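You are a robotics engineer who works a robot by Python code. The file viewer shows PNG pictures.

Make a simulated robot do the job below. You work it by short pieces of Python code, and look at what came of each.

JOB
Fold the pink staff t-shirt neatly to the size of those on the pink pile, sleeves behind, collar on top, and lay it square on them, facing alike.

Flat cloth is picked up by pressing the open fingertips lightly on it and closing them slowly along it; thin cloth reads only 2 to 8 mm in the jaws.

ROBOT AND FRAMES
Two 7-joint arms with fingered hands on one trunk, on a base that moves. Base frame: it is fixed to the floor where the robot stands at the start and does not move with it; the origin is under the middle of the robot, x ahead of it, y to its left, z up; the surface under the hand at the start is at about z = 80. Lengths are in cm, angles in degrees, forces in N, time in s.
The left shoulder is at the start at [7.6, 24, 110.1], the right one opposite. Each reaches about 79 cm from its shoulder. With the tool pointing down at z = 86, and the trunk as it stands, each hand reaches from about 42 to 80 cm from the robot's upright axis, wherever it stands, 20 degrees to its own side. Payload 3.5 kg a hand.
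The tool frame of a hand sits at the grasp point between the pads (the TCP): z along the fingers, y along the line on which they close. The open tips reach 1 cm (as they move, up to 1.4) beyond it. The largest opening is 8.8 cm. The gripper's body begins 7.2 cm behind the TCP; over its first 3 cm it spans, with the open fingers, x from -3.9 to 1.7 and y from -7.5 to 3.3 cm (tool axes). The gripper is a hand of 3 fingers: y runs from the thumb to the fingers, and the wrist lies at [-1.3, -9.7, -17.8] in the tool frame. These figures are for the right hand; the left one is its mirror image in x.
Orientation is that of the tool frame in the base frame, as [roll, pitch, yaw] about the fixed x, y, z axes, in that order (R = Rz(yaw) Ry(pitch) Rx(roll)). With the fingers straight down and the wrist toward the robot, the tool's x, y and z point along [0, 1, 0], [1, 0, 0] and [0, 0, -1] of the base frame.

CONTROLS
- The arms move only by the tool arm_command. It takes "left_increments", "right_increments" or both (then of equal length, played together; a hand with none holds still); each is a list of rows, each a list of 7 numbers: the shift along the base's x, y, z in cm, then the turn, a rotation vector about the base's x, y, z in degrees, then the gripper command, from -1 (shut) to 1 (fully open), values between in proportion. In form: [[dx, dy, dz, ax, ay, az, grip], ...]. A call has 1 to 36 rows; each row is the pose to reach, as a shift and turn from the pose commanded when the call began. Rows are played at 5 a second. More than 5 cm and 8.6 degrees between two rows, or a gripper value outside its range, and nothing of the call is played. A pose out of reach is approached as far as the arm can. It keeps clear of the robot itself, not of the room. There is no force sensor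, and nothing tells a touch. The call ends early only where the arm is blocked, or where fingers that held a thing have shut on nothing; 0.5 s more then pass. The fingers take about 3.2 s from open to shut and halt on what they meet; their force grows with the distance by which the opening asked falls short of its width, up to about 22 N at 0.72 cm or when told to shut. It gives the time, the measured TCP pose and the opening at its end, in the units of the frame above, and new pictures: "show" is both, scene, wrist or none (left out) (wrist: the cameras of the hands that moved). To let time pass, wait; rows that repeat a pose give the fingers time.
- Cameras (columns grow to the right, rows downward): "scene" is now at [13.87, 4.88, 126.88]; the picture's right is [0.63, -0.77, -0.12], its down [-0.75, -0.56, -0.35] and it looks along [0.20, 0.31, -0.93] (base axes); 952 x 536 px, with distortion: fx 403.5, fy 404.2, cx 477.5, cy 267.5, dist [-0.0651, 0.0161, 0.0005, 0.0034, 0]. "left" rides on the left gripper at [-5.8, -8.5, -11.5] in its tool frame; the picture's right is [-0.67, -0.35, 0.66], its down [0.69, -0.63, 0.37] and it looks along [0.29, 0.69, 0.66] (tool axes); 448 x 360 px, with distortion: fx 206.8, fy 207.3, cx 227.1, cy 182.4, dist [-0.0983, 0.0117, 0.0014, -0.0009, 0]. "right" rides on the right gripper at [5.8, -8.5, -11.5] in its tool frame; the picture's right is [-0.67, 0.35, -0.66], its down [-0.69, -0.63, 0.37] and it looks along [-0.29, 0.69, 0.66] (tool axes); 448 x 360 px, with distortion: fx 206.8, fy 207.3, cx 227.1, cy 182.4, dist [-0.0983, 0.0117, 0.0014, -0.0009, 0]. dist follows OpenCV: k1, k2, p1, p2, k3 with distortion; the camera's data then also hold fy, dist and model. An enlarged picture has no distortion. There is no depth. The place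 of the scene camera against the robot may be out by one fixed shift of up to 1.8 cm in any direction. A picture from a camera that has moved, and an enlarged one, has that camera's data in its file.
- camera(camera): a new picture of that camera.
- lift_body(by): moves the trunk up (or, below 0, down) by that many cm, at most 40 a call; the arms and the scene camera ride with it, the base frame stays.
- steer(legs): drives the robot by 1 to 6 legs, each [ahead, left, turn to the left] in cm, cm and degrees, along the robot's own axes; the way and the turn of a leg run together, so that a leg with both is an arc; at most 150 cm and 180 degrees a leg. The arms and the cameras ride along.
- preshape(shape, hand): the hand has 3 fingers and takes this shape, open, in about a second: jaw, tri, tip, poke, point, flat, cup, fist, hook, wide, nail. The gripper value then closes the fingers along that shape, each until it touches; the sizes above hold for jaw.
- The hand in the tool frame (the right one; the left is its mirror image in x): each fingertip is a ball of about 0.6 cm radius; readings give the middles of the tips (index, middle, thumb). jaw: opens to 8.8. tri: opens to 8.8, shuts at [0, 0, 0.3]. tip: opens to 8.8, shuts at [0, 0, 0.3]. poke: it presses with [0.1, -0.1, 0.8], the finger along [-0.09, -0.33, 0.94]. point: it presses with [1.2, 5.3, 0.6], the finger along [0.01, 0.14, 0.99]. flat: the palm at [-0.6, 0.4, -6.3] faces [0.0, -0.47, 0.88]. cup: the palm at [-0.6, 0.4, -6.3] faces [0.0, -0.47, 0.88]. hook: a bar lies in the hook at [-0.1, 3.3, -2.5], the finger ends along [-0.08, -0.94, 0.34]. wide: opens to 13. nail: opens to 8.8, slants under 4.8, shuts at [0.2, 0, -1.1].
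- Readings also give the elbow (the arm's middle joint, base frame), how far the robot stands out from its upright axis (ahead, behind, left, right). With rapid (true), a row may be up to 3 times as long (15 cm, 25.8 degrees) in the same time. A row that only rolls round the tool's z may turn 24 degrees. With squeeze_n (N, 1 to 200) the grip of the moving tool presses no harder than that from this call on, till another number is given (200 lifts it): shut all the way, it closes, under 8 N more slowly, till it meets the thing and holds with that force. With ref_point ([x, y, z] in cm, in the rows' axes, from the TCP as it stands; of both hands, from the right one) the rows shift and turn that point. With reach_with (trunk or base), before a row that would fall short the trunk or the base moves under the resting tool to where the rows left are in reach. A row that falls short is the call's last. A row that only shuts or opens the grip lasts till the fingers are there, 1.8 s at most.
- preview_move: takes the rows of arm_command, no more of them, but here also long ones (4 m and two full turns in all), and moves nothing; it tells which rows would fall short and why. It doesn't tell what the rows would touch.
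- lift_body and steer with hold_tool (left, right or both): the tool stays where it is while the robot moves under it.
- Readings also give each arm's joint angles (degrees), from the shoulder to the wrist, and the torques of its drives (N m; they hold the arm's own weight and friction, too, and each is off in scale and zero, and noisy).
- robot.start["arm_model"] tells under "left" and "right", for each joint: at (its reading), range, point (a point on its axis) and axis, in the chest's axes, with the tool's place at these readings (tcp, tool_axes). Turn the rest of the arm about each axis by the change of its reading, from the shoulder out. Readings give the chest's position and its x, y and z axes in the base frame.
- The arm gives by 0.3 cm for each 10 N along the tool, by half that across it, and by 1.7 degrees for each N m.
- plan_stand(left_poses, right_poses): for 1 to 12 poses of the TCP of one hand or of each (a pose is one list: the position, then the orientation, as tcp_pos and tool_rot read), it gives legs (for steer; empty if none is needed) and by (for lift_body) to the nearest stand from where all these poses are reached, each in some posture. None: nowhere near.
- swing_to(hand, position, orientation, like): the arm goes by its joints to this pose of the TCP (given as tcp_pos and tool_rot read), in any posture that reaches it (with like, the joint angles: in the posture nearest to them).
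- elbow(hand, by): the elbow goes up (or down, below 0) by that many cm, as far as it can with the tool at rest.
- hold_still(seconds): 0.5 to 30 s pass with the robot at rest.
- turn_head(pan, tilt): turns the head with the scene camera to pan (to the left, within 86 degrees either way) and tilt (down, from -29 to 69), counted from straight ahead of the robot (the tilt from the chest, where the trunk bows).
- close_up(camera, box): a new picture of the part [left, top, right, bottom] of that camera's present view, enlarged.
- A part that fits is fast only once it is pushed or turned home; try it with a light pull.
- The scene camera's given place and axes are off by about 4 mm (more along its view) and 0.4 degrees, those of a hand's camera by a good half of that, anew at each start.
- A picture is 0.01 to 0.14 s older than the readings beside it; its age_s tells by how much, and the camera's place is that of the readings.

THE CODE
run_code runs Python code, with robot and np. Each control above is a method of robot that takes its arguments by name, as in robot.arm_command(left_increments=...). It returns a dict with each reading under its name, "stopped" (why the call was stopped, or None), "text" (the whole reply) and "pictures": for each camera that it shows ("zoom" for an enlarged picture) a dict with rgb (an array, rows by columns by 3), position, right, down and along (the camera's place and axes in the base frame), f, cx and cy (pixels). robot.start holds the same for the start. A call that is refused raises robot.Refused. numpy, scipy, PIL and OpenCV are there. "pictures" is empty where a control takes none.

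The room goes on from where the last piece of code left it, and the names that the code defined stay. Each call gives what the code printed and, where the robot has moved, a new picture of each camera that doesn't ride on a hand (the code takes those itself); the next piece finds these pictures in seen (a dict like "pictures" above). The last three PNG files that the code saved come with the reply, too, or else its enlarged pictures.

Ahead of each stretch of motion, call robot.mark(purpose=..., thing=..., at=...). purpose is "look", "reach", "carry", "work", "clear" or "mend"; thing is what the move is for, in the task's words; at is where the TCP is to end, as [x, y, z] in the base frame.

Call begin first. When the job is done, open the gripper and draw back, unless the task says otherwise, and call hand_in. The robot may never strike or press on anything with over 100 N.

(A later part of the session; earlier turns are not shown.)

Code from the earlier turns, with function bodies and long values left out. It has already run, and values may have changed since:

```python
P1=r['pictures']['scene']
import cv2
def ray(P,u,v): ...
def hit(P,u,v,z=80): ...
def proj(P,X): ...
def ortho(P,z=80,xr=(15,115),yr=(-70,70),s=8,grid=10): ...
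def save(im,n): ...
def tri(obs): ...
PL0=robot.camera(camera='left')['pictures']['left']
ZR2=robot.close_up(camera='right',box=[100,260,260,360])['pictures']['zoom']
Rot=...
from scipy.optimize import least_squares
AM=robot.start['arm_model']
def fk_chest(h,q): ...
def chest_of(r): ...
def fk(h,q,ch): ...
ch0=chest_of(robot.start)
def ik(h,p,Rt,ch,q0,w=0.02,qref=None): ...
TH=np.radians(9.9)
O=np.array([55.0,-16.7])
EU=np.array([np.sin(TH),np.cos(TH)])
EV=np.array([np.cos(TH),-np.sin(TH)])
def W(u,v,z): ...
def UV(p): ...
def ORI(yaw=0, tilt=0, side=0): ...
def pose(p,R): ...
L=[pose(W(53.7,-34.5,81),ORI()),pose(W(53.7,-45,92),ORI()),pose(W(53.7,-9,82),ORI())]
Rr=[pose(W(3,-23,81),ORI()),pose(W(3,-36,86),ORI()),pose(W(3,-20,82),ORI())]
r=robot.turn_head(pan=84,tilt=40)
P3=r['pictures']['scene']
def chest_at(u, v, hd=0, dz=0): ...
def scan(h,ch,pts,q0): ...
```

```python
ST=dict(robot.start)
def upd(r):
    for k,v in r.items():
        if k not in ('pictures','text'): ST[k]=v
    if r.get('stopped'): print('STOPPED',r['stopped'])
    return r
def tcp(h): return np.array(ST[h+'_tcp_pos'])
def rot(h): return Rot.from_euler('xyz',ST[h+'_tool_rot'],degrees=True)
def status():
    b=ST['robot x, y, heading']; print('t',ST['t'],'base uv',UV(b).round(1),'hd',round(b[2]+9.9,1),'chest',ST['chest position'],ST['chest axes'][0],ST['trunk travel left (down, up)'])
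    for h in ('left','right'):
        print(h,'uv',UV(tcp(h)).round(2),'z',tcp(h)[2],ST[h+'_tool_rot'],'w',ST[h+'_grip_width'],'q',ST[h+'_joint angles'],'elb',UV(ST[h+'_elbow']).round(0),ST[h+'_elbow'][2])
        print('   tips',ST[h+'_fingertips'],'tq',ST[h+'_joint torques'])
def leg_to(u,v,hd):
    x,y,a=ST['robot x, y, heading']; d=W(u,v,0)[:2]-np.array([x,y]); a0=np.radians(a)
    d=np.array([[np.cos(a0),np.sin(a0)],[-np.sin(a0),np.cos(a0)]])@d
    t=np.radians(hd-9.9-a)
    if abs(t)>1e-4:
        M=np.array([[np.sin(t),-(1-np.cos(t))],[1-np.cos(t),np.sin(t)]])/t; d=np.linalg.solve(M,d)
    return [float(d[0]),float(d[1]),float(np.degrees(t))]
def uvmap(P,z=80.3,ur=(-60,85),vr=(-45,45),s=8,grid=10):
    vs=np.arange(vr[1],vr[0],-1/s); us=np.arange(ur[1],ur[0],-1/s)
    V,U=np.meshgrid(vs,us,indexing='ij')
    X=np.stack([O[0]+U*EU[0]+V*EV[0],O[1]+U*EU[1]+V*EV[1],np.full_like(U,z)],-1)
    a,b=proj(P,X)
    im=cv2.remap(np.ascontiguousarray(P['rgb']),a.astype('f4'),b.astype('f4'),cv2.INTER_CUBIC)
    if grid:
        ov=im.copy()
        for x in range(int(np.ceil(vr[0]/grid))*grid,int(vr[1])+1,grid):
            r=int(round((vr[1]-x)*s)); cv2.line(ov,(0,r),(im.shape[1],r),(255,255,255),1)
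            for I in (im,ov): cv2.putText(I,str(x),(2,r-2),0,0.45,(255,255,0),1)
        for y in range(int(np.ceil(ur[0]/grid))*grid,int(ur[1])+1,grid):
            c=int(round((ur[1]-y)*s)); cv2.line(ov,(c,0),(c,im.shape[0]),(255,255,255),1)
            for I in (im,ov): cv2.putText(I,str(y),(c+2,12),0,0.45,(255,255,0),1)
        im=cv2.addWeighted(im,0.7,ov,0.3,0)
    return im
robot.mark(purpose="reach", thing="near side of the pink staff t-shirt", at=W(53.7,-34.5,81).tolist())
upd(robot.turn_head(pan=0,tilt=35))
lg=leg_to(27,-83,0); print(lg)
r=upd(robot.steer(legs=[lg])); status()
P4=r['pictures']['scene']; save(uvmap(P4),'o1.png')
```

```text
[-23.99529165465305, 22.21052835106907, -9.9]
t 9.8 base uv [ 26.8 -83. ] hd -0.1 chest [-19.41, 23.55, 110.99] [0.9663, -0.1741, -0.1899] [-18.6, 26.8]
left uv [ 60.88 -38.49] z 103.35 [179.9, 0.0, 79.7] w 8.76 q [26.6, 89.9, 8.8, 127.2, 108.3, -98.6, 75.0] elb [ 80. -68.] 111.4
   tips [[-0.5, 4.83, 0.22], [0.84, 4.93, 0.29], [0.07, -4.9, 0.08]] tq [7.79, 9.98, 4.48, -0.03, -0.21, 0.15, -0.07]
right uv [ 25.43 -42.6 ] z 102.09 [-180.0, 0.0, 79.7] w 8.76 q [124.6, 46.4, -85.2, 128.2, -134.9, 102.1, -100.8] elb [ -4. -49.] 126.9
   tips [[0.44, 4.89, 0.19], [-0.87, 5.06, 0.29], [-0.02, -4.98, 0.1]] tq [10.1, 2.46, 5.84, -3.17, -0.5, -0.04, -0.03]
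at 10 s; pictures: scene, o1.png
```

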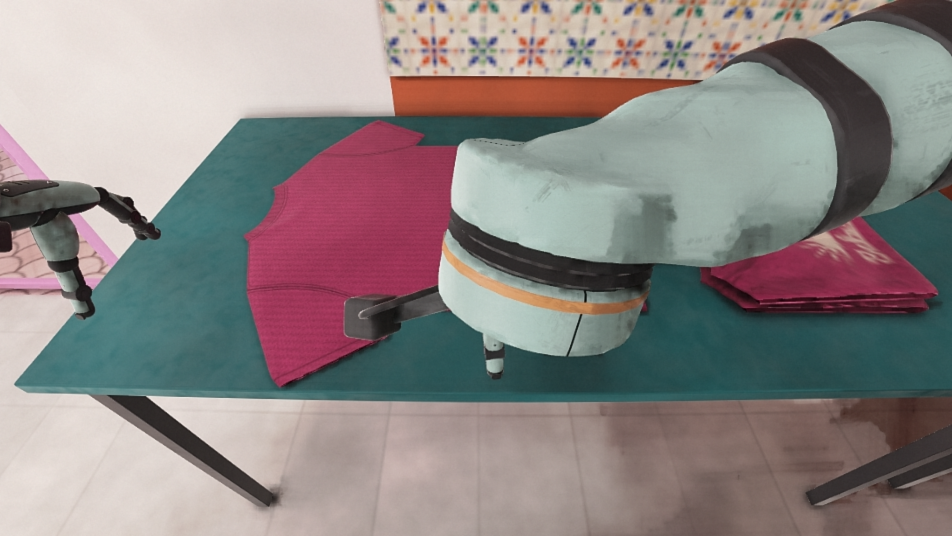

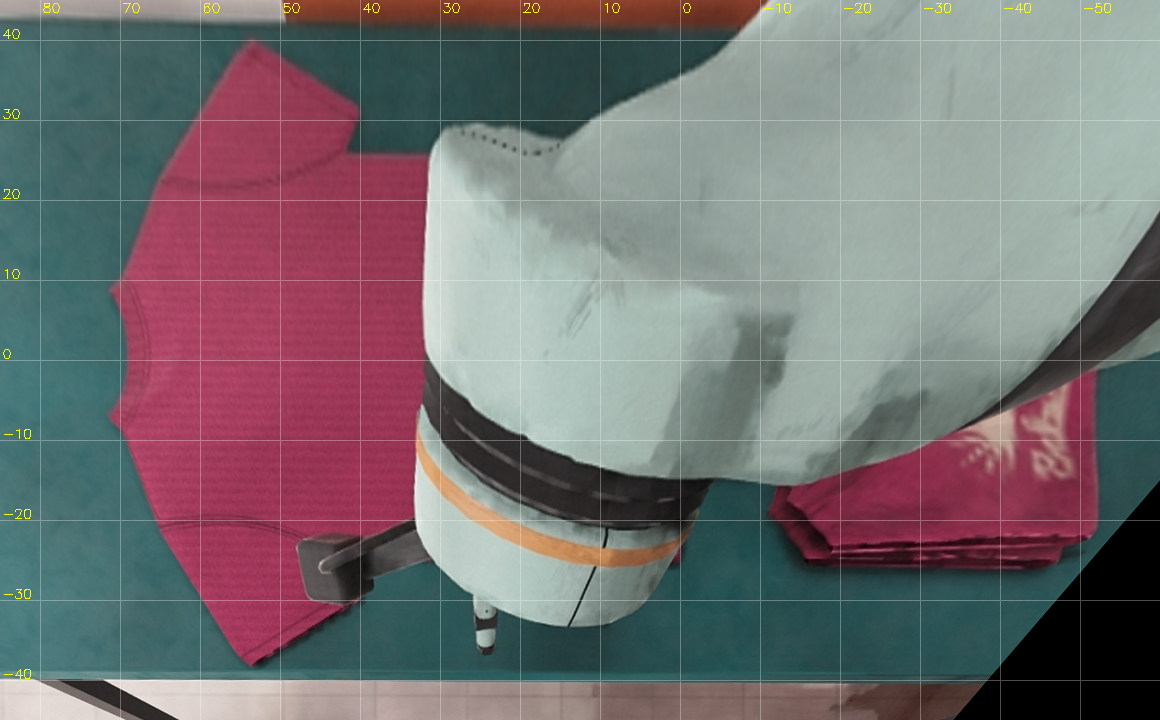

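```python
CMD={}; GR={'left':1.0,'right':1.0}
def sync():
    for h in ('left','right'): CMD[h]=(tcp(h),rot(h))
sync()
def G(w): return float(np.clip(w/4.4-1,-1,1))
def rows_of(h,path):
    p0,R0=CMD[h]
    return [[float(x) for x in np.r_[p-p0,np.degrees((R*R0.inv()).as_rotvec()),g]] for p,R,g in path]
def play(left=None,right=None,preview=False,**kw):
    a={}
    if left is not None: a['left_increments']=rows_of('left',left)
    if right is not None: a['right_increments']=rows_of('right',right)
    if preview:
        r=robot.preview_move(**a); print(r['text']); return r
    r=upd(robot.arm_command(**a,**kw))
    for h,pa in (('left',left),('right',right)):
        if pa is not None:
            CMD[h]=(pa[-1][0],pa[-1][1]); GR[h]=pa[-1][2]
            e=np.linalg.norm(tcp(h)-CMD[h][0])
            if e>0.5 or r.get('stopped'): print('!!',h,'off by',e.round(2)); print(r['text'][:600])
    return r
from scipy.interpolate import PchipInterpolator
from scipy.spatial.transform import Slerp
def ease(t): return 0.5*t+0.5*(t*t*(3-2*t))
def path(h,wps,n,ts=None,start=None,ez=ease):
    # wps: list of (p,R,g); smooth path through them from the commanded pose
    p0,R0=CMD[h] if start is None else start[:2]
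    g0=GR[h] if start is None else start[2]
    P=np.array([p0]+[w[0] for w in wps]); Rs=Rot.concatenate([R0]+[w[1] for w in wps]); g=np.array([g0]+[w[2] for w in wps])
    if ts is None:
        d=np.linalg.norm(np.diff(P,axis=0),axis=1)+1e-3; ts=np.r_[0,np.cumsum(d)]/d.sum()
    else: ts=np.r_[0,ts]
    ts[-1]=1.0
    t=np.clip(ez(np.arange(1,n+1)/n),0,1)
    PP=PchipInterpolator(ts,P)(t); RR=Slerp(ts,Rs)(t); gg=np.interp(t,ts,g)
    return [(PP[i],RR[i],float(gg[i])) for i in range(n)]
def cam(c): return robot.camera(camera=c)['pictures'][c]
def zoom(c,box): return robot.close_up(camera=c,box=box)['pictures']['zoom']
def both(n='h.png'):
    a=zoom('left',[0,0,448,360]); b=zoom('right',[0,0,448,360])
    save(cv2.resize(np.hstack([a['rgb'],b['rgb']]),None,fx=1.6,fy=1.6,interpolation=cv2.INTER_CUBIC),n); return a,b
R0=ORI()
pl=path('left',[(W(53.5,-34.3,84.5),R0,G(4.2))],10)
pr=path('right',[(W(6,-25.5,89),R0,G(4.6)),(W(3,-22.7,84.5),R0,G(4.2))],10)
play(pl,pr,preview=True)
robot.mark(purpose="reach", thing="near sleeve and near hem corner of the pink staff t-shirt", at=W(53.5,-34.3,81).tolist())
play(pl,pr); status()
a,b=both(); PLa=cam('left'); PRa=cam('right'); P5=cam('scene')
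save(np.hstack([uvmap(PLa,ur=(35,65),vr=(-42,-12),s=20,grid=5),uvmap(PRa,ur=(-10,20),vr=(-36,-6),s=20,grid=5)]),'o1.png')
```

```text
every row is in reach
left fingertips at the last pose, as now bent (base frame): [[35.1, 40.5, 84.3], [35.4, 41.8, 84.2], [25.4, 42.7, 84.3]]
right fingertips at the last pose, as now bent (base frame): [[38.0, -10.3, 84.2], [37.9, -11.7, 84.1], [28.2, -9.1, 84.3]]
t 12.7 base uv [ 26.8 -83. ] hd -0.1 chest [-19.32, 23.42, 110.93] [0.966, -0.174, -0.1914] [-18.6, 26.8]
left uv [ 53.43 -34.31] z 84.49 [-179.9, 0.0, 80.2] w 4.19 q [31.4, 61.8, -23.3, 125.0, 67.2, -95.4, 80.4] elb [ 75. -63.] 96.9
   tips [[-0.49, 2.71, 0.25], [0.88, 2.72, 0.31], [-0.02, -2.85, 0.27]] tq [8.7, 7.98, 5.04, 2.89, -0.19, 0.15, -0.08]
right uv [  2.83 -22.69] z 84.46 [179.9, 0.0, 80.2] w 4.13 q [91.3, 66.2, -94.8, 98.6, -140.7, 55.1, -122.2] elb [-17. -52.] 113.7
   tips [[0.52, 2.62, 0.28], [-0.9, 2.63, 0.31], [0.03, -2.62, 0.14]] tq [12.99, 4.25, 6.92, -1.38, -0.37, -0.09, -0.02]
at 13 s; pictures: scene, h.png, o1.png
```

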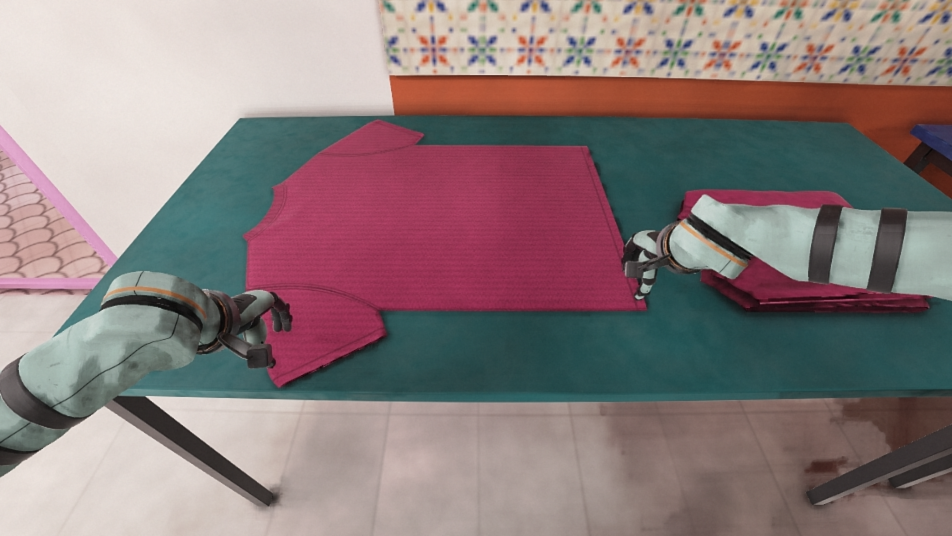

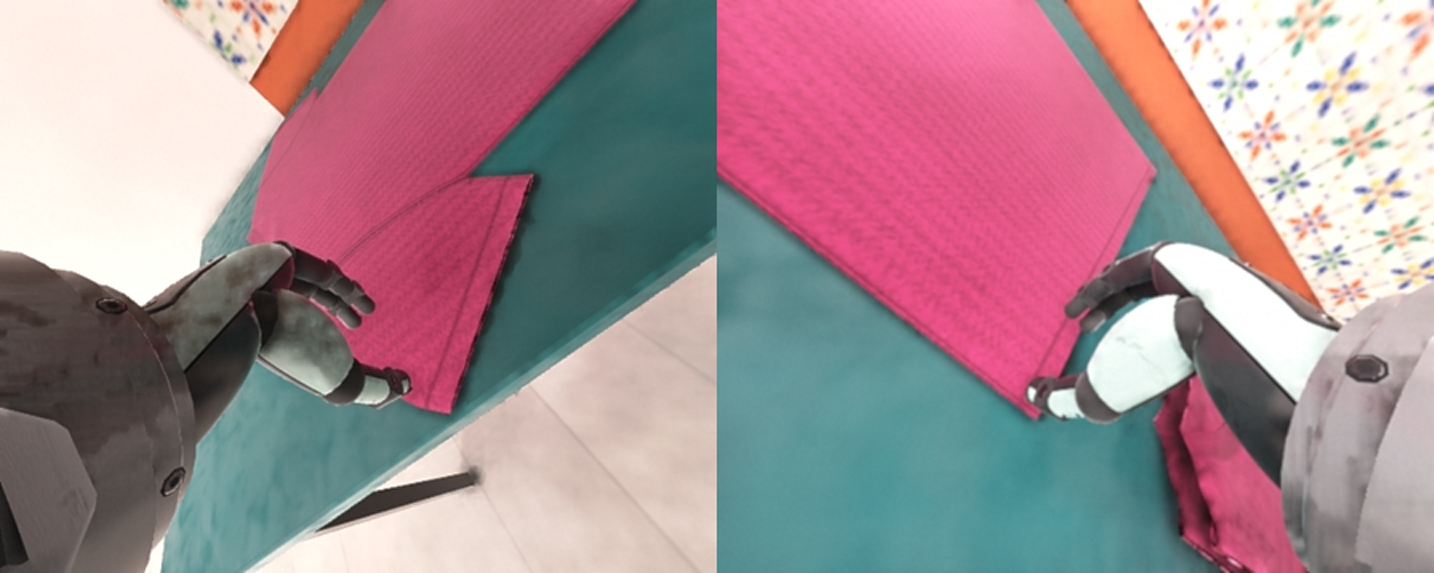

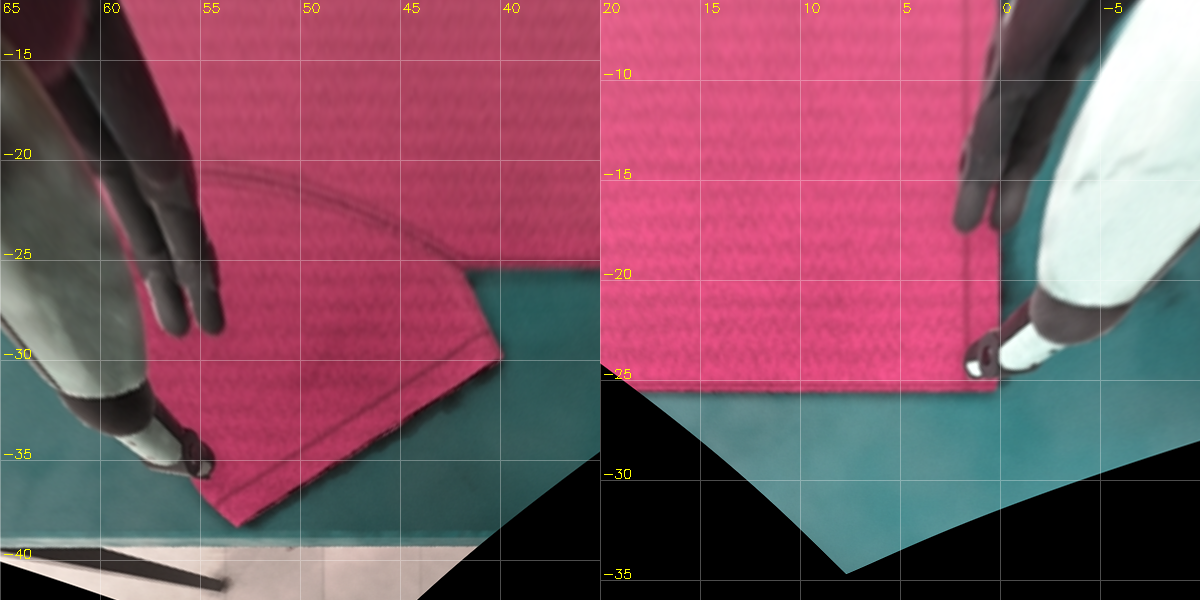

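```python
def zoom_at(c,X,half=30,P=None):
    P=cam(c) if P is None else P
    u,v=proj(P,X); u=float(u); v=float(v); H,Wd=P['rgb'].shape[:2]
    hv=half*H/Wd
    u=np.clip(u,half,Wd-half); v=np.clip(v,hv,H-hv)
    return zoom(c,[int(u-half),int(v-hv),int(u+half),int(v+hv)])
ZA=zoom_at('left',W(50,-35,80.3),50); ZB=zoom_at('right',W(1,-25,80.3),40); ZC=zoom_at('left',W(41,-28,80.3),40)
save(np.hstack([ZA['rgb'],ZB['rgb'],ZC['rgb']]),'z1.png')
ZS=zoom('scene',[250,270,430,400]); save(ZS['rgb'],'z2.png')
ZP=zoom('scene',[680,230,952,330]); save(ZP['rgb'],'z3.png')
```

```text
at 13 s; pictures: z1.png, z2.png, z3.png
```

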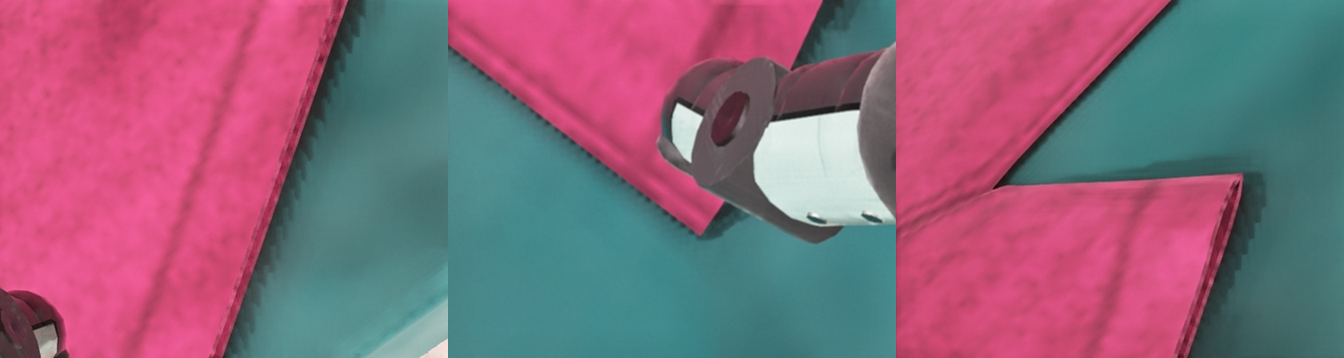

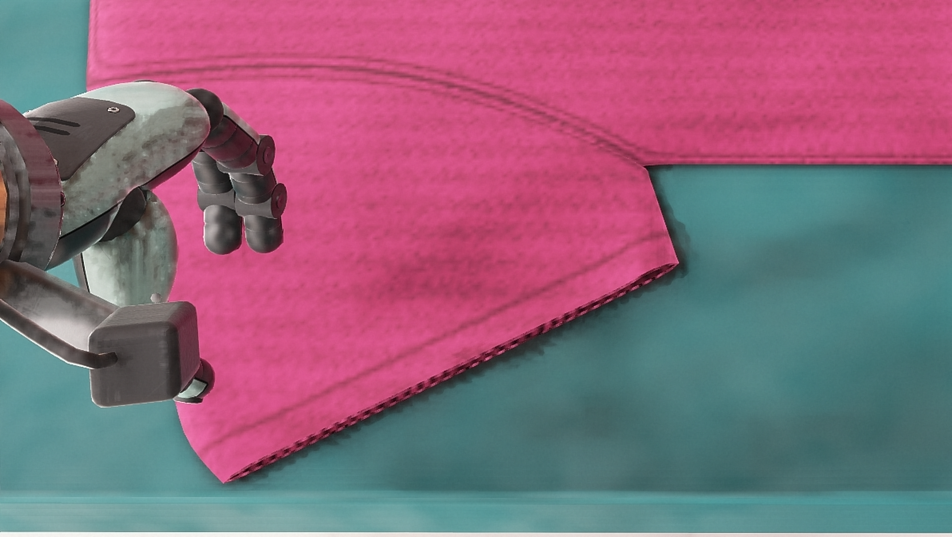

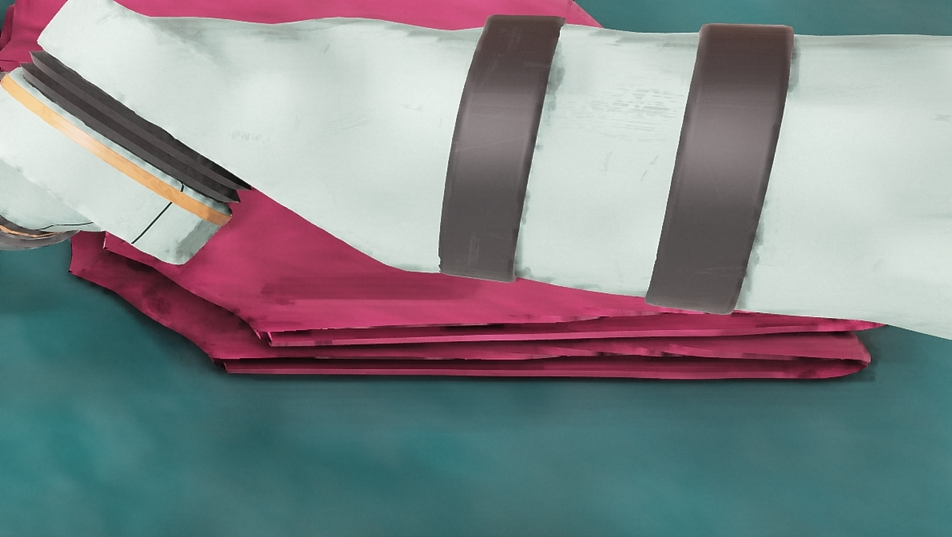

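```python
for nm,obs in [('hem RR',[(ZB,253,236),(ZR2,123,342)]),('hem R+scene',[(ZB,253,236),(P1,582,412),(P5,647,310.5)]),
 ('cuff LL',[(ZC,347,175),(PL0,438.5,308)]),('cuff L+scene',[(ZC,347,175),(ZS,678,264),(P1,249,390)]),('cuff scene',[(ZS,678,264),(P1,249,390),(P3,728,455)]),
 ('armpit LL',[(ZC,101,187),(PL0,400,276)]),('armpit L+S',[(ZC,101,187),(ZS,645,166),(P1,251,352)]),('tip',[(ZS,226,483),(P1,111,437),(P3,630,358)])]:
    X,e=tri(obs); print(nm,UV(X).round(2),X[2].round(2),np.round(e,2))
```

```text
hem RR [  0.25 -25.53] 80.27 [0.08 0.08]
hem R+scene [  0.22 -25.51] 80.51 [0.11 0.07 0.04]
cuff LL [ 39.84 -29.81] 80.18 [0.04 0.04]
cuff L+scene [ 39.94 -30.06] 80.59 [0.09 0.12 0.08]
cuff scene [ 39.63 -30.51] 81.01 [0.22 0.36 0.57]
armpit LL [ 41.62 -25.11] 79.77 [0.06 0.06]
armpit L+S [ 41.92 -25.53] 80.5 [0.24 0.15 0.2 ]
tip [ 53.23 -38.8 ] 81.2 [0.19 0.34 0.36]
at 13 s; pictures: none, as the robot has not moved
```

```python
pl=path('left',[(W(53.15,-34.0,82),R0,G(4.2)),(W(53.15,-34.0,80.95),R0,G(4.2))],6,ts=[0.5,1])
pr=path('right',[(W(2.7,-22.4,82),R0,G(4.2)),(W(2.7,-22.4,80.95),R0,G(4.2))],6,ts=[0.5,1])
play(pl,pr); status()
ZA=zoom_at('left',tcp('left'),60); ZB=zoom_at('right',tcp('right'),60)
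save(cv2.resize(np.hstack([ZA['rgb'],ZB['rgb']]),None,fx=1.6,fy=1.6,interpolation=cv2.INTER_CUBIC),'z1.png')
```

```text
t 14.3 base uv [ 26.8 -83. ] hd -0.1 chest [-19.44, 23.44, 110.96] [0.9662, -0.1741, -0.1901] [-18.6, 26.8]
left uv [ 53.02 -34.06] z 81.16 [179.9, 0.1, 80.3] w 4.24 q [29.2, 58.4, -25.8, 121.9, 60.1, -91.0, 77.9] elb [ 74. -64.] 94.9
   tips [[-0.49, 2.71, 0.25], [0.88, 2.72, 0.31], [-0.02, -2.85, 0.27]] tq [6.99, 6.89, 2.72, 2.86, 0.33, 0.0, -0.13]
right uv [  2.61 -22.39] z 81.17 [179.6, 0.0, 80.3] w 4.11 q [87.2, 63.6, -94.8, 95.2, -144.3, 52.1, -119.3] elb [-16. -51.] 111.6
   tips [[0.52, 2.62, 0.28], [-0.9, 2.63, 0.31], [0.03, -2.62, 0.14]] tq [10.11, 3.55, 4.72, -0.75, 0.08, 0.24, -0.01]
at 14 s; pictures: scene, z1.png
```

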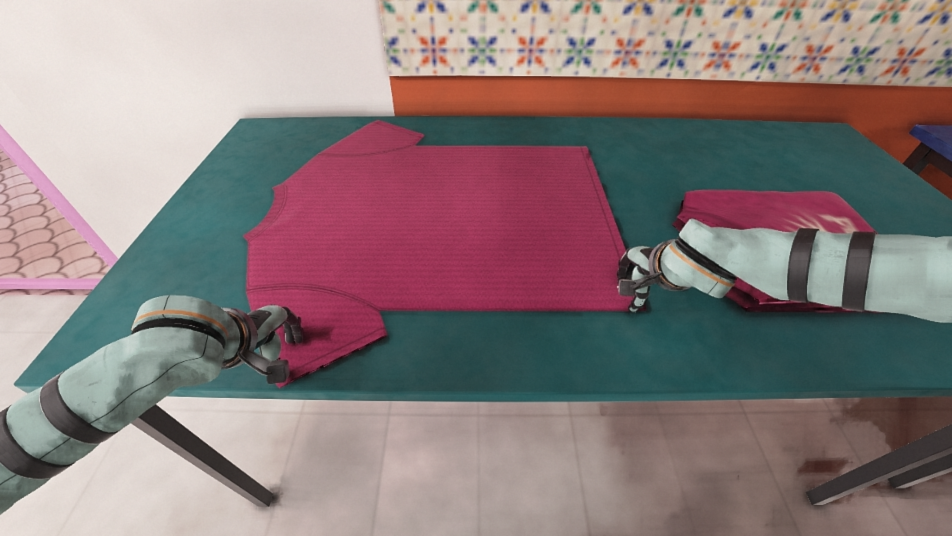

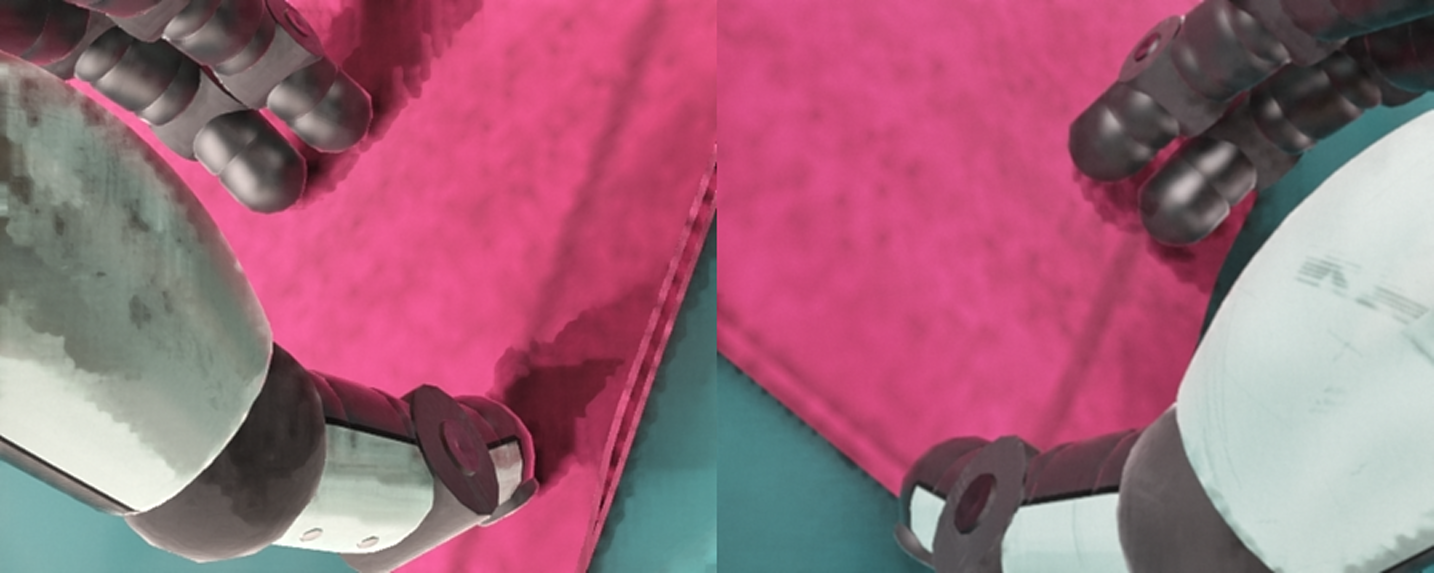

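```python
def close_rows(h,n=11,hold=2,shift=np.zeros(3),g1=-1.0):
    p,R=CMD[h]; g0=GR[h]
    return [(p+shift*min(1,(i+1)/n),R,g0+(g1-g0)*min(1,(i+1)/n)) for i in range(n+hold)]
def hands(half=60,n='z1.png'):
    ZA=zoom_at('left',tcp('left'),half); ZB=zoom_at('right',tcp('right'),half)
    save(cv2.resize(np.hstack([ZA['rgb'],ZB['rgb']]),None,fx=1.6,fy=1.6,interpolation=cv2.INTER_CUBIC),n); return ZA,ZB
robot.mark(purpose="work", thing="pinch the near sleeve and hem corner of the pink staff t-shirt", at=tcp('left').tolist())
play(close_rows('left'),close_rows('right')); status(); hands(80)
```

```text
t 17.7 base uv [ 26.8 -83. ] hd -0.1 chest [-19.4, 23.45, 110.94] [0.9661, -0.174, -0.1906] [-18.6, 26.8]
left uv [ 53.01 -34.08] z 81.07 [-180.0, 0.1, 80.2] w 1.01 q [29.2, 58.4, -25.9, 121.9, 60.1, -91.0, 77.8] elb [ 74. -64.] 94.9
   tips [[-0.02, 0.86, 0.25], [0.92, 0.82, 0.17], [0.18, -0.18, -0.08]] tq [7.45, 8.61, 3.53, 2.47, 0.14, -0.27, -0.07]
right uv [  2.69 -22.41] z 81.13 [179.8, 0.0, 80.3] w 0.57 q [87.3, 63.5, -94.9, 95.2, -144.0, 52.1, -119.5] elb [-16. -51.] 111.6
   tips [[0.59, 0.69, 0.15], [-0.91, 0.79, 0.23], [-0.05, -0.4, -0.04]] tq [10.34, 4.07, 4.69, -1.84, -0.1, 0.34, -0.09]
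at 18 s; pictures: scene, z1.png
```

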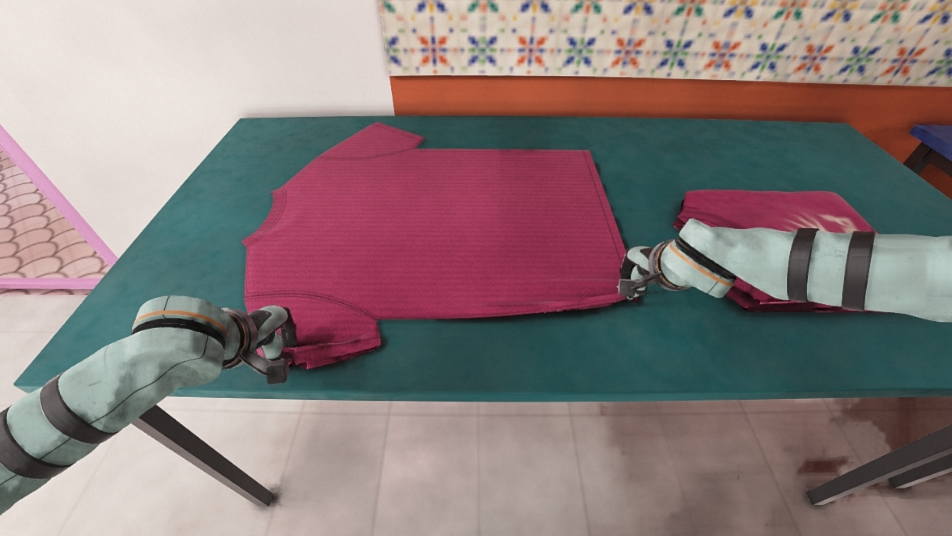

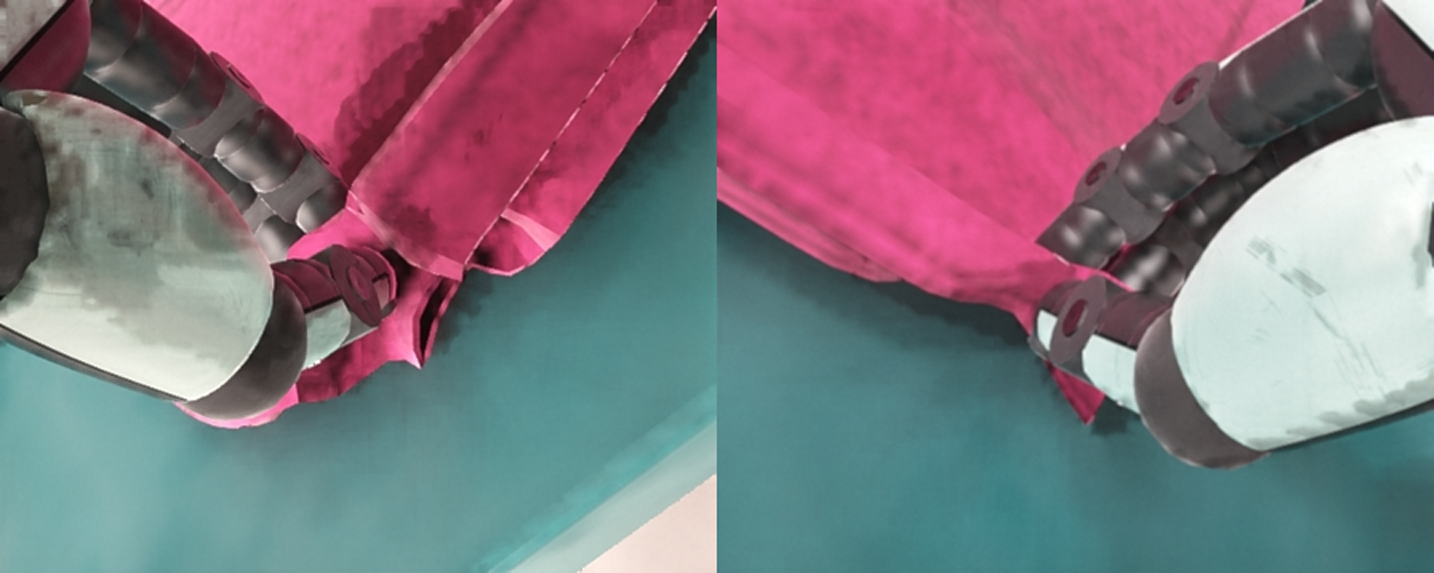

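```python
P6=cam('scene'); save(uvmap(P6),'o1.png')
robot.mark(purpose="work", thing="draw the pink staff t-shirt closer and raise its near side", at=W(53.2,-44,89).tolist())
pl=path('left',[(W(53.15,-35.5,84),R0,-1),(W(53.15,-44.3,88),R0,-1)],12,ts=[0.25,1])
pr=path('right',[(W(2.7,-24.6,83),R0,-1),(W(2.7,-33.8,84.5),R0,-1)],12,ts=[0.25,1])
play(pl,pr,preview=True)
play(pl,pr); status(); hands(110)
P7=cam('scene'); save(uvmap(P7),'o2.png')
```

```text
left hand would fall short: row 11, 12 (row 11: joint 4 at its end (1 is at the shoulder); short by 0.8 cm and 0.0 degrees; another posture of the arm reaches the last pose; with reach_with the robot looks for a place from which the rows are in reach)
left fingertips at the last pose, as now bent (base frame): [[21.3, 42.9, 87.8], [21.5, 43.9, 87.9], [20.2, 43.3, 88.1]]
right fingertips at the last pose, as now bent (base frame): [[22.9, -8.0, 84.2], [22.6, -9.4, 84.2], [21.7, -8.4, 84.4]]
!! left off by 1.54
t: 21.0
left_tcp_pos: [21.99, 42.96, 87.82]
left_tool_rot: [-179.9, 0.0, 80.2]
left_grip_width: 0.99
left_shape: jaw
left_fingertips: [[-0.02, 0.86, 0.25], [0.92, 0.82, 0.17], [0.08, -0.24, -0.16]]
left_joint angles: [19.8, 65.2, -11.4, 143.9, 75.4, -107.7, 91.1]
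left_joint torques: [6.88, 8.81, 3.89, 2.52, -0.19, 0.01, -0.04]
left_elbow: [1.2, 71.0, 97.4]
left hand out of reach, approached as far as the arm can: row 11 (row 11: joint 4 at its end (1 is at the shoulder); short by 0.8 cm and 0.0 degrees)
right_tcp_pos: [22.84, -8.52, 84.36]
right_tool_rot: [179.9, 0.0, 80.3]
right_grip_width: 0
!! right off by 0.75
t: 21.0
left_tcp_pos: [21.99, 42.96, 87.82]
left_tool_rot: [-179.9, 0.0, 80.2]
left_grip_width: 0.99
left_shape: jaw
left_fingertips: [[-0.02, 0.86, 0.25], [0.92, 0.82, 0.17], [0.08, -0.24, -0.16]]
left_joint angles: [19.8, 65.2, -11.4, 143.9, 75.4, -107.7, 91.1]
left_joint torques: [6.88, 8.81, 3.89, 2.52, -0.19, 0.01, -0.04]
left_elbow: [1.2, 71.0, 97.4]
left hand out of reach, approached as far as the arm can: row 11 (row 11: joint 4 at its end (1 is at the shoulder); short by 0.8 cm and 0.0 degrees)
right_tcp_pos: [22.84, -8.52, 84.36]
right_tool_rot: [179.9, 0.0, 80.3]
right_grip_width: 0
t 21.0 base uv [ 26.8 -83. ] hd -0.1 chest [-19.37, 23.42, 110.97] [0.9661, -0.174, -0.1906] [-18.6, 26.8]
left uv [ 53.1  -42.78] z 87.82 [-179.9, 0.0, 80.2] w 0.99 q [19.8, 65.2, -11.4, 143.9, 75.4, -107.7, 91.1] elb [ 77. -68.] 97.4
   tips [[-0.02, 0.86, 0.25], [0.92, 0.82, 0.17], [0.08, -0.24, -0.16]] tq [6.88, 8.81, 3.89, 2.52, -0.19, 0.01, -0.04]
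right uv [  2.53 -33.09] z 84.36 [179.9, 0.0, 80.3] w 0.47 q [88.3, 78.0, -95.7, 123.9, -156.7, 64.5, -110.3] elb [-21. -56.] 114.7
   tips [[0.5, 0.65, 0.29], [-0.96, 0.7, 0.17], [-0.05, -0.4, -0.04]] tq [9.65, 3.53, 6.33, -1.07, -0.35, 0.01, -0.04]
at 21 s; pictures: scene, o1.png, z1.png, o2.png
```

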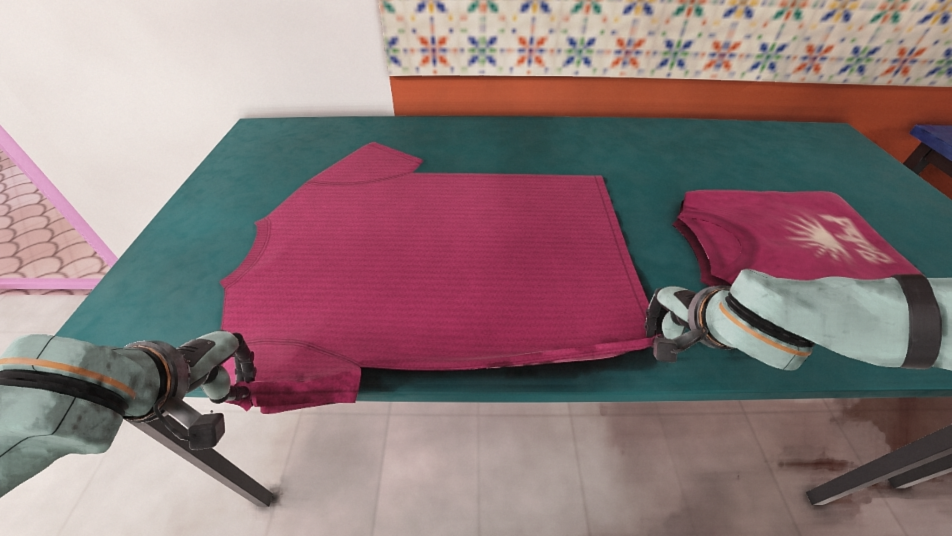

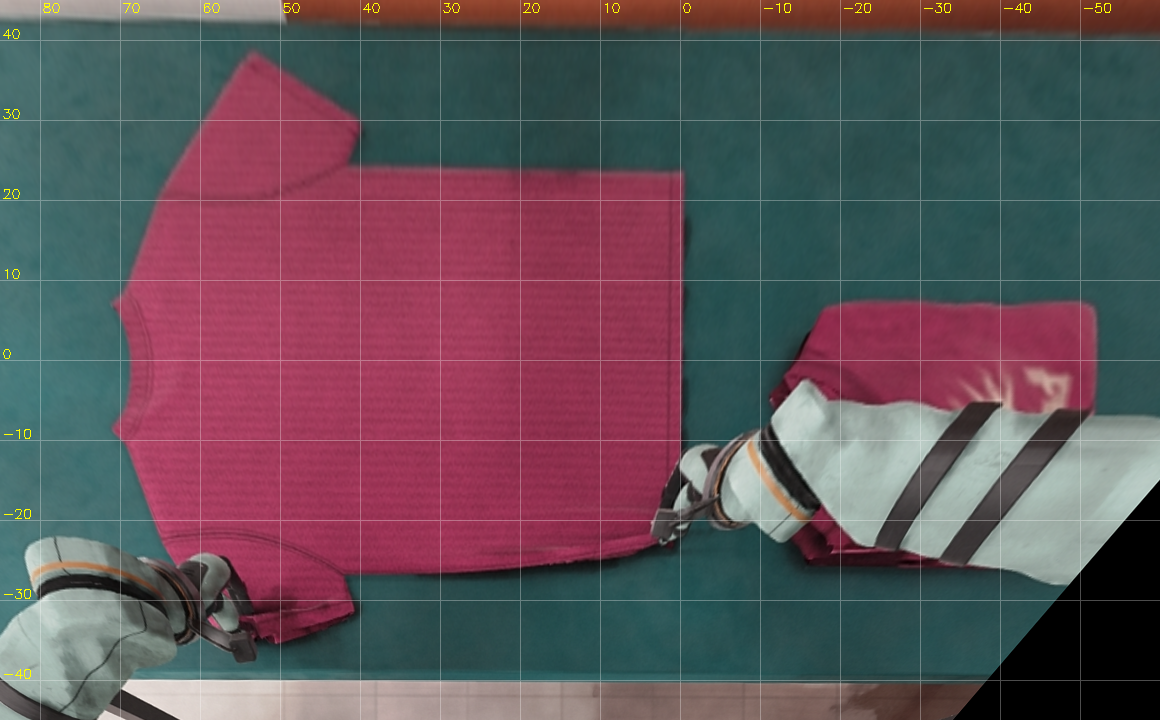

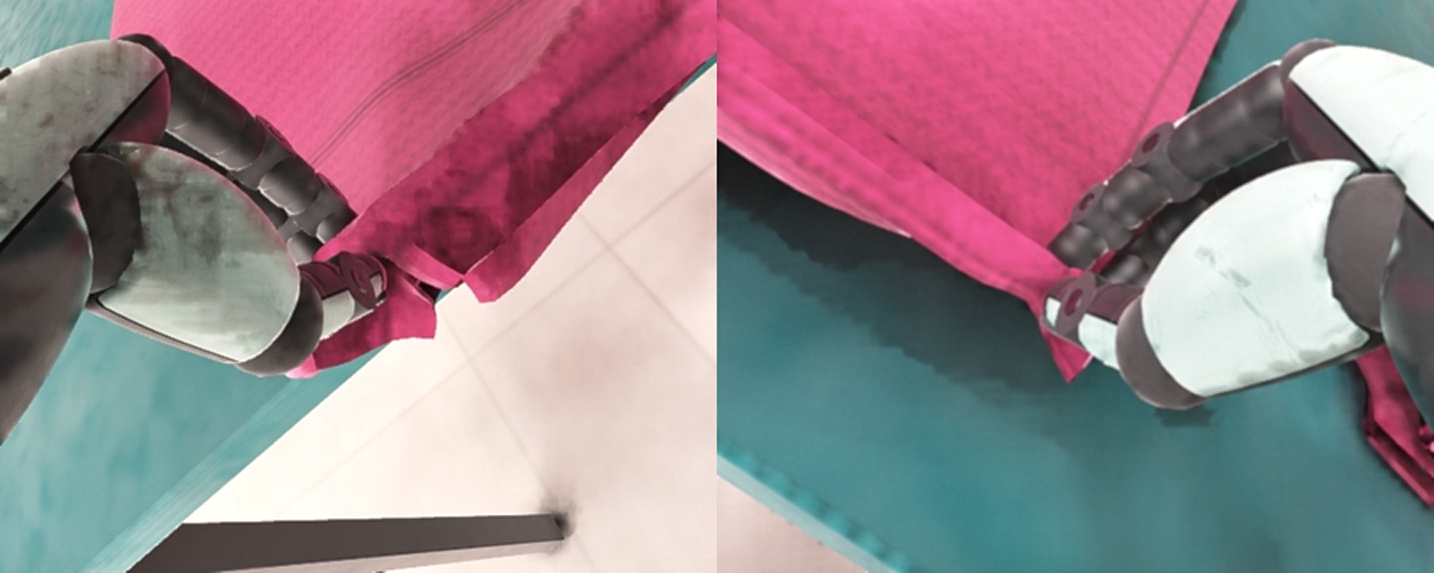

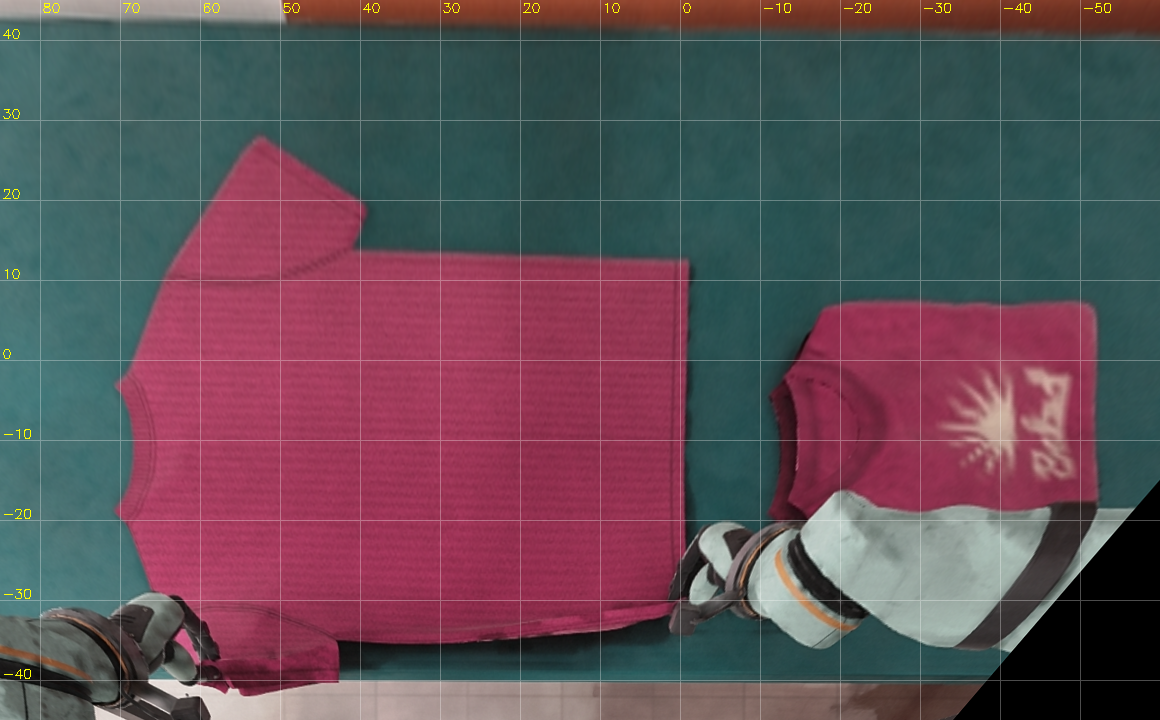

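```python
sync()
def safe_play(l=None,r=None,**kw):
    a={}
    if l is not None: a['left_increments']=rows_of('left',l)
    if r is not None: a['right_increments']=rows_of('right',r)
    t=robot.preview_move(**a)['text']
    if not t.startswith('every row'): 
        print(t); raise RuntimeError('not reachable')
    return play(l,r,**kw)
pl=path('left',[(W(53.1,-38,92.3),ORI(tilt=-3),-1),(W(53.0,-32.5,95.3),ORI(tilt=-8),-1)],9)
pr=path('right',[(W(2.6,-30.5,85.6),ORI(tilt=-6),-1),(W(2.6,-27.3,86.2),ORI(tilt=-15),-1)],9)
robot.mark(purpose="work", thing="fold the near side and sleeve of the pink staff t-shirt over its back", at=W(53,-9.5,83).tolist())
safe_play(pl,pr); status(); hands(110)
```

```text
t 23.6 base uv [ 26.8 -83. ] hd -0.1 chest [-19.31, 23.41, 110.95] [0.966, -0.174, -0.1913] [-18.6, 26.8]
left uv [ 52.99 -32.47] z 95.29 [-172.2, -0.1, 80.1] w 0.91 q [51.4, 63.7, -20.6, 118.3, 99.4, -118.8, 88.6] elb [ 74. -57.] 102.5
   tips [[-0.17, 0.99, 0.16], [0.87, 0.74, 0.08], [0.12, -0.08, -0.11]] tq [11.52, 8.63, 5.56, 1.9, -0.19, 0.09, -0.07]
right uv [  2.65 -27.3 ] z 86.28 [-165.2, -0.2, 79.7] w 0.42 q [95.7, 68.5, -94.8, 99.6, -121.3, 65.3, -139.0] elb [-17. -52.] 115.8
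   tips [[0.49, 0.73, 0.32], [-0.96, 0.7, 0.17], [-0.05, -0.4, -0.04]] tq [12.67, 3.41, 7.13, -1.85, -0.27, 0.02, -0.01]
at 24 s; pictures: scene, z1.png
```

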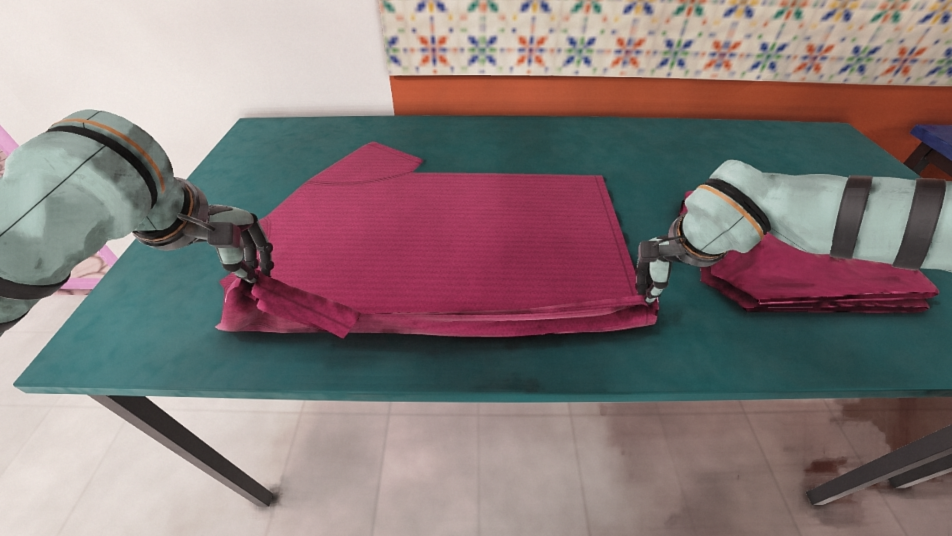

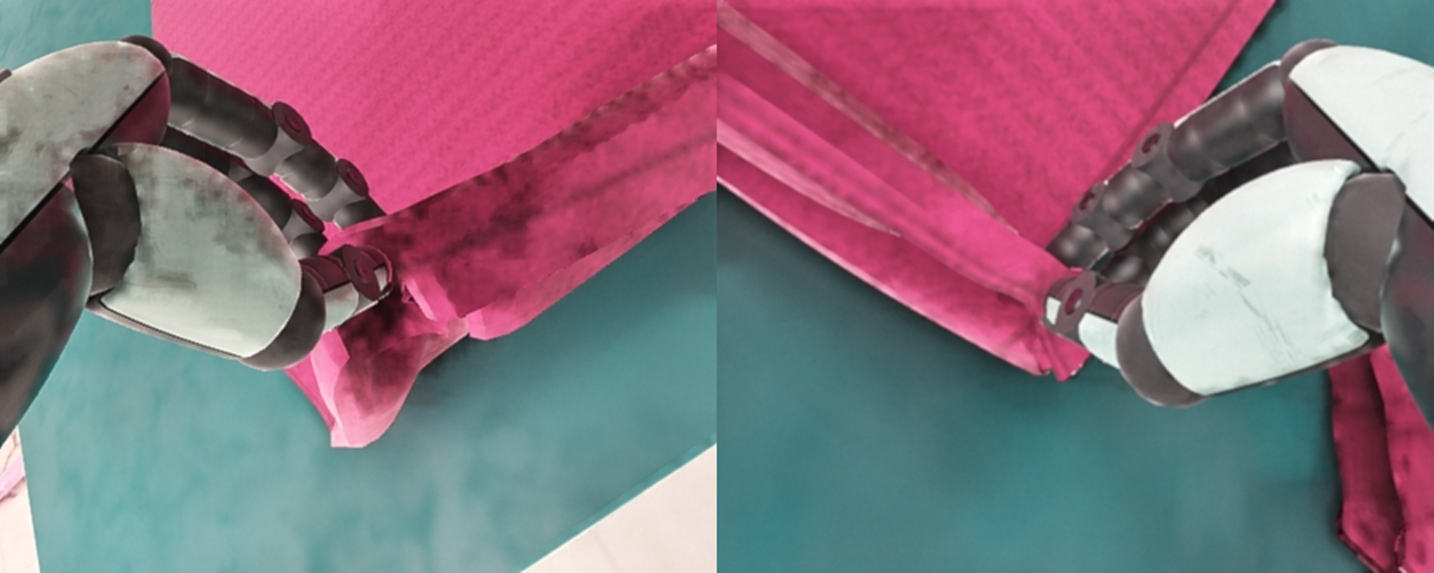

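```python
r=upd(robot.steer(legs=[[12,0,0]],hold_tool='right')); status(); sync(); hands(110)
P8=cam('scene'); save(uvmap(P8,z=80.6),'o2.png')
```

```text
t 28.2 base uv [ 26.7 -70.9] hd -0.3 chest [-7.38, 21.27, 110.92] [0.9662, -0.1724, -0.1915] [-18.6, 26.9]
left uv [ 53.   -20.41] z 95.3 [-172.3, -0.1, 80.2] w 0.39 q [51.4, 63.7, -20.6, 118.4, 99.4, -118.8, 88.7] elb [ 74. -45.] 102.5
   tips [[-0.96, 0.55, 0.33], [0.95, 0.85, 0.23], [-0.02, -0.04, -0.02]] tq [11.69, 7.82, 5.23, 1.43, -0.23, 0.01, -0.09]
right uv [  2.71 -27.21] z 86.27 [-164.7, -0.2, 79.8] w 0.42 q [96.3, 82.0, -98.3, 128.9, -134.6, 69.4, -122.0] elb [-21. -45.] 117.5
   tips [[0.49, 0.73, 0.32], [-0.96, 0.7, 0.17], [-0.19, -0.35, 0.1]] tq [9.04, 2.55, 6.05, -1.35, -0.2, -0.07, -0.07]
at 29 s; pictures: scene, z1.png, o2.png
```

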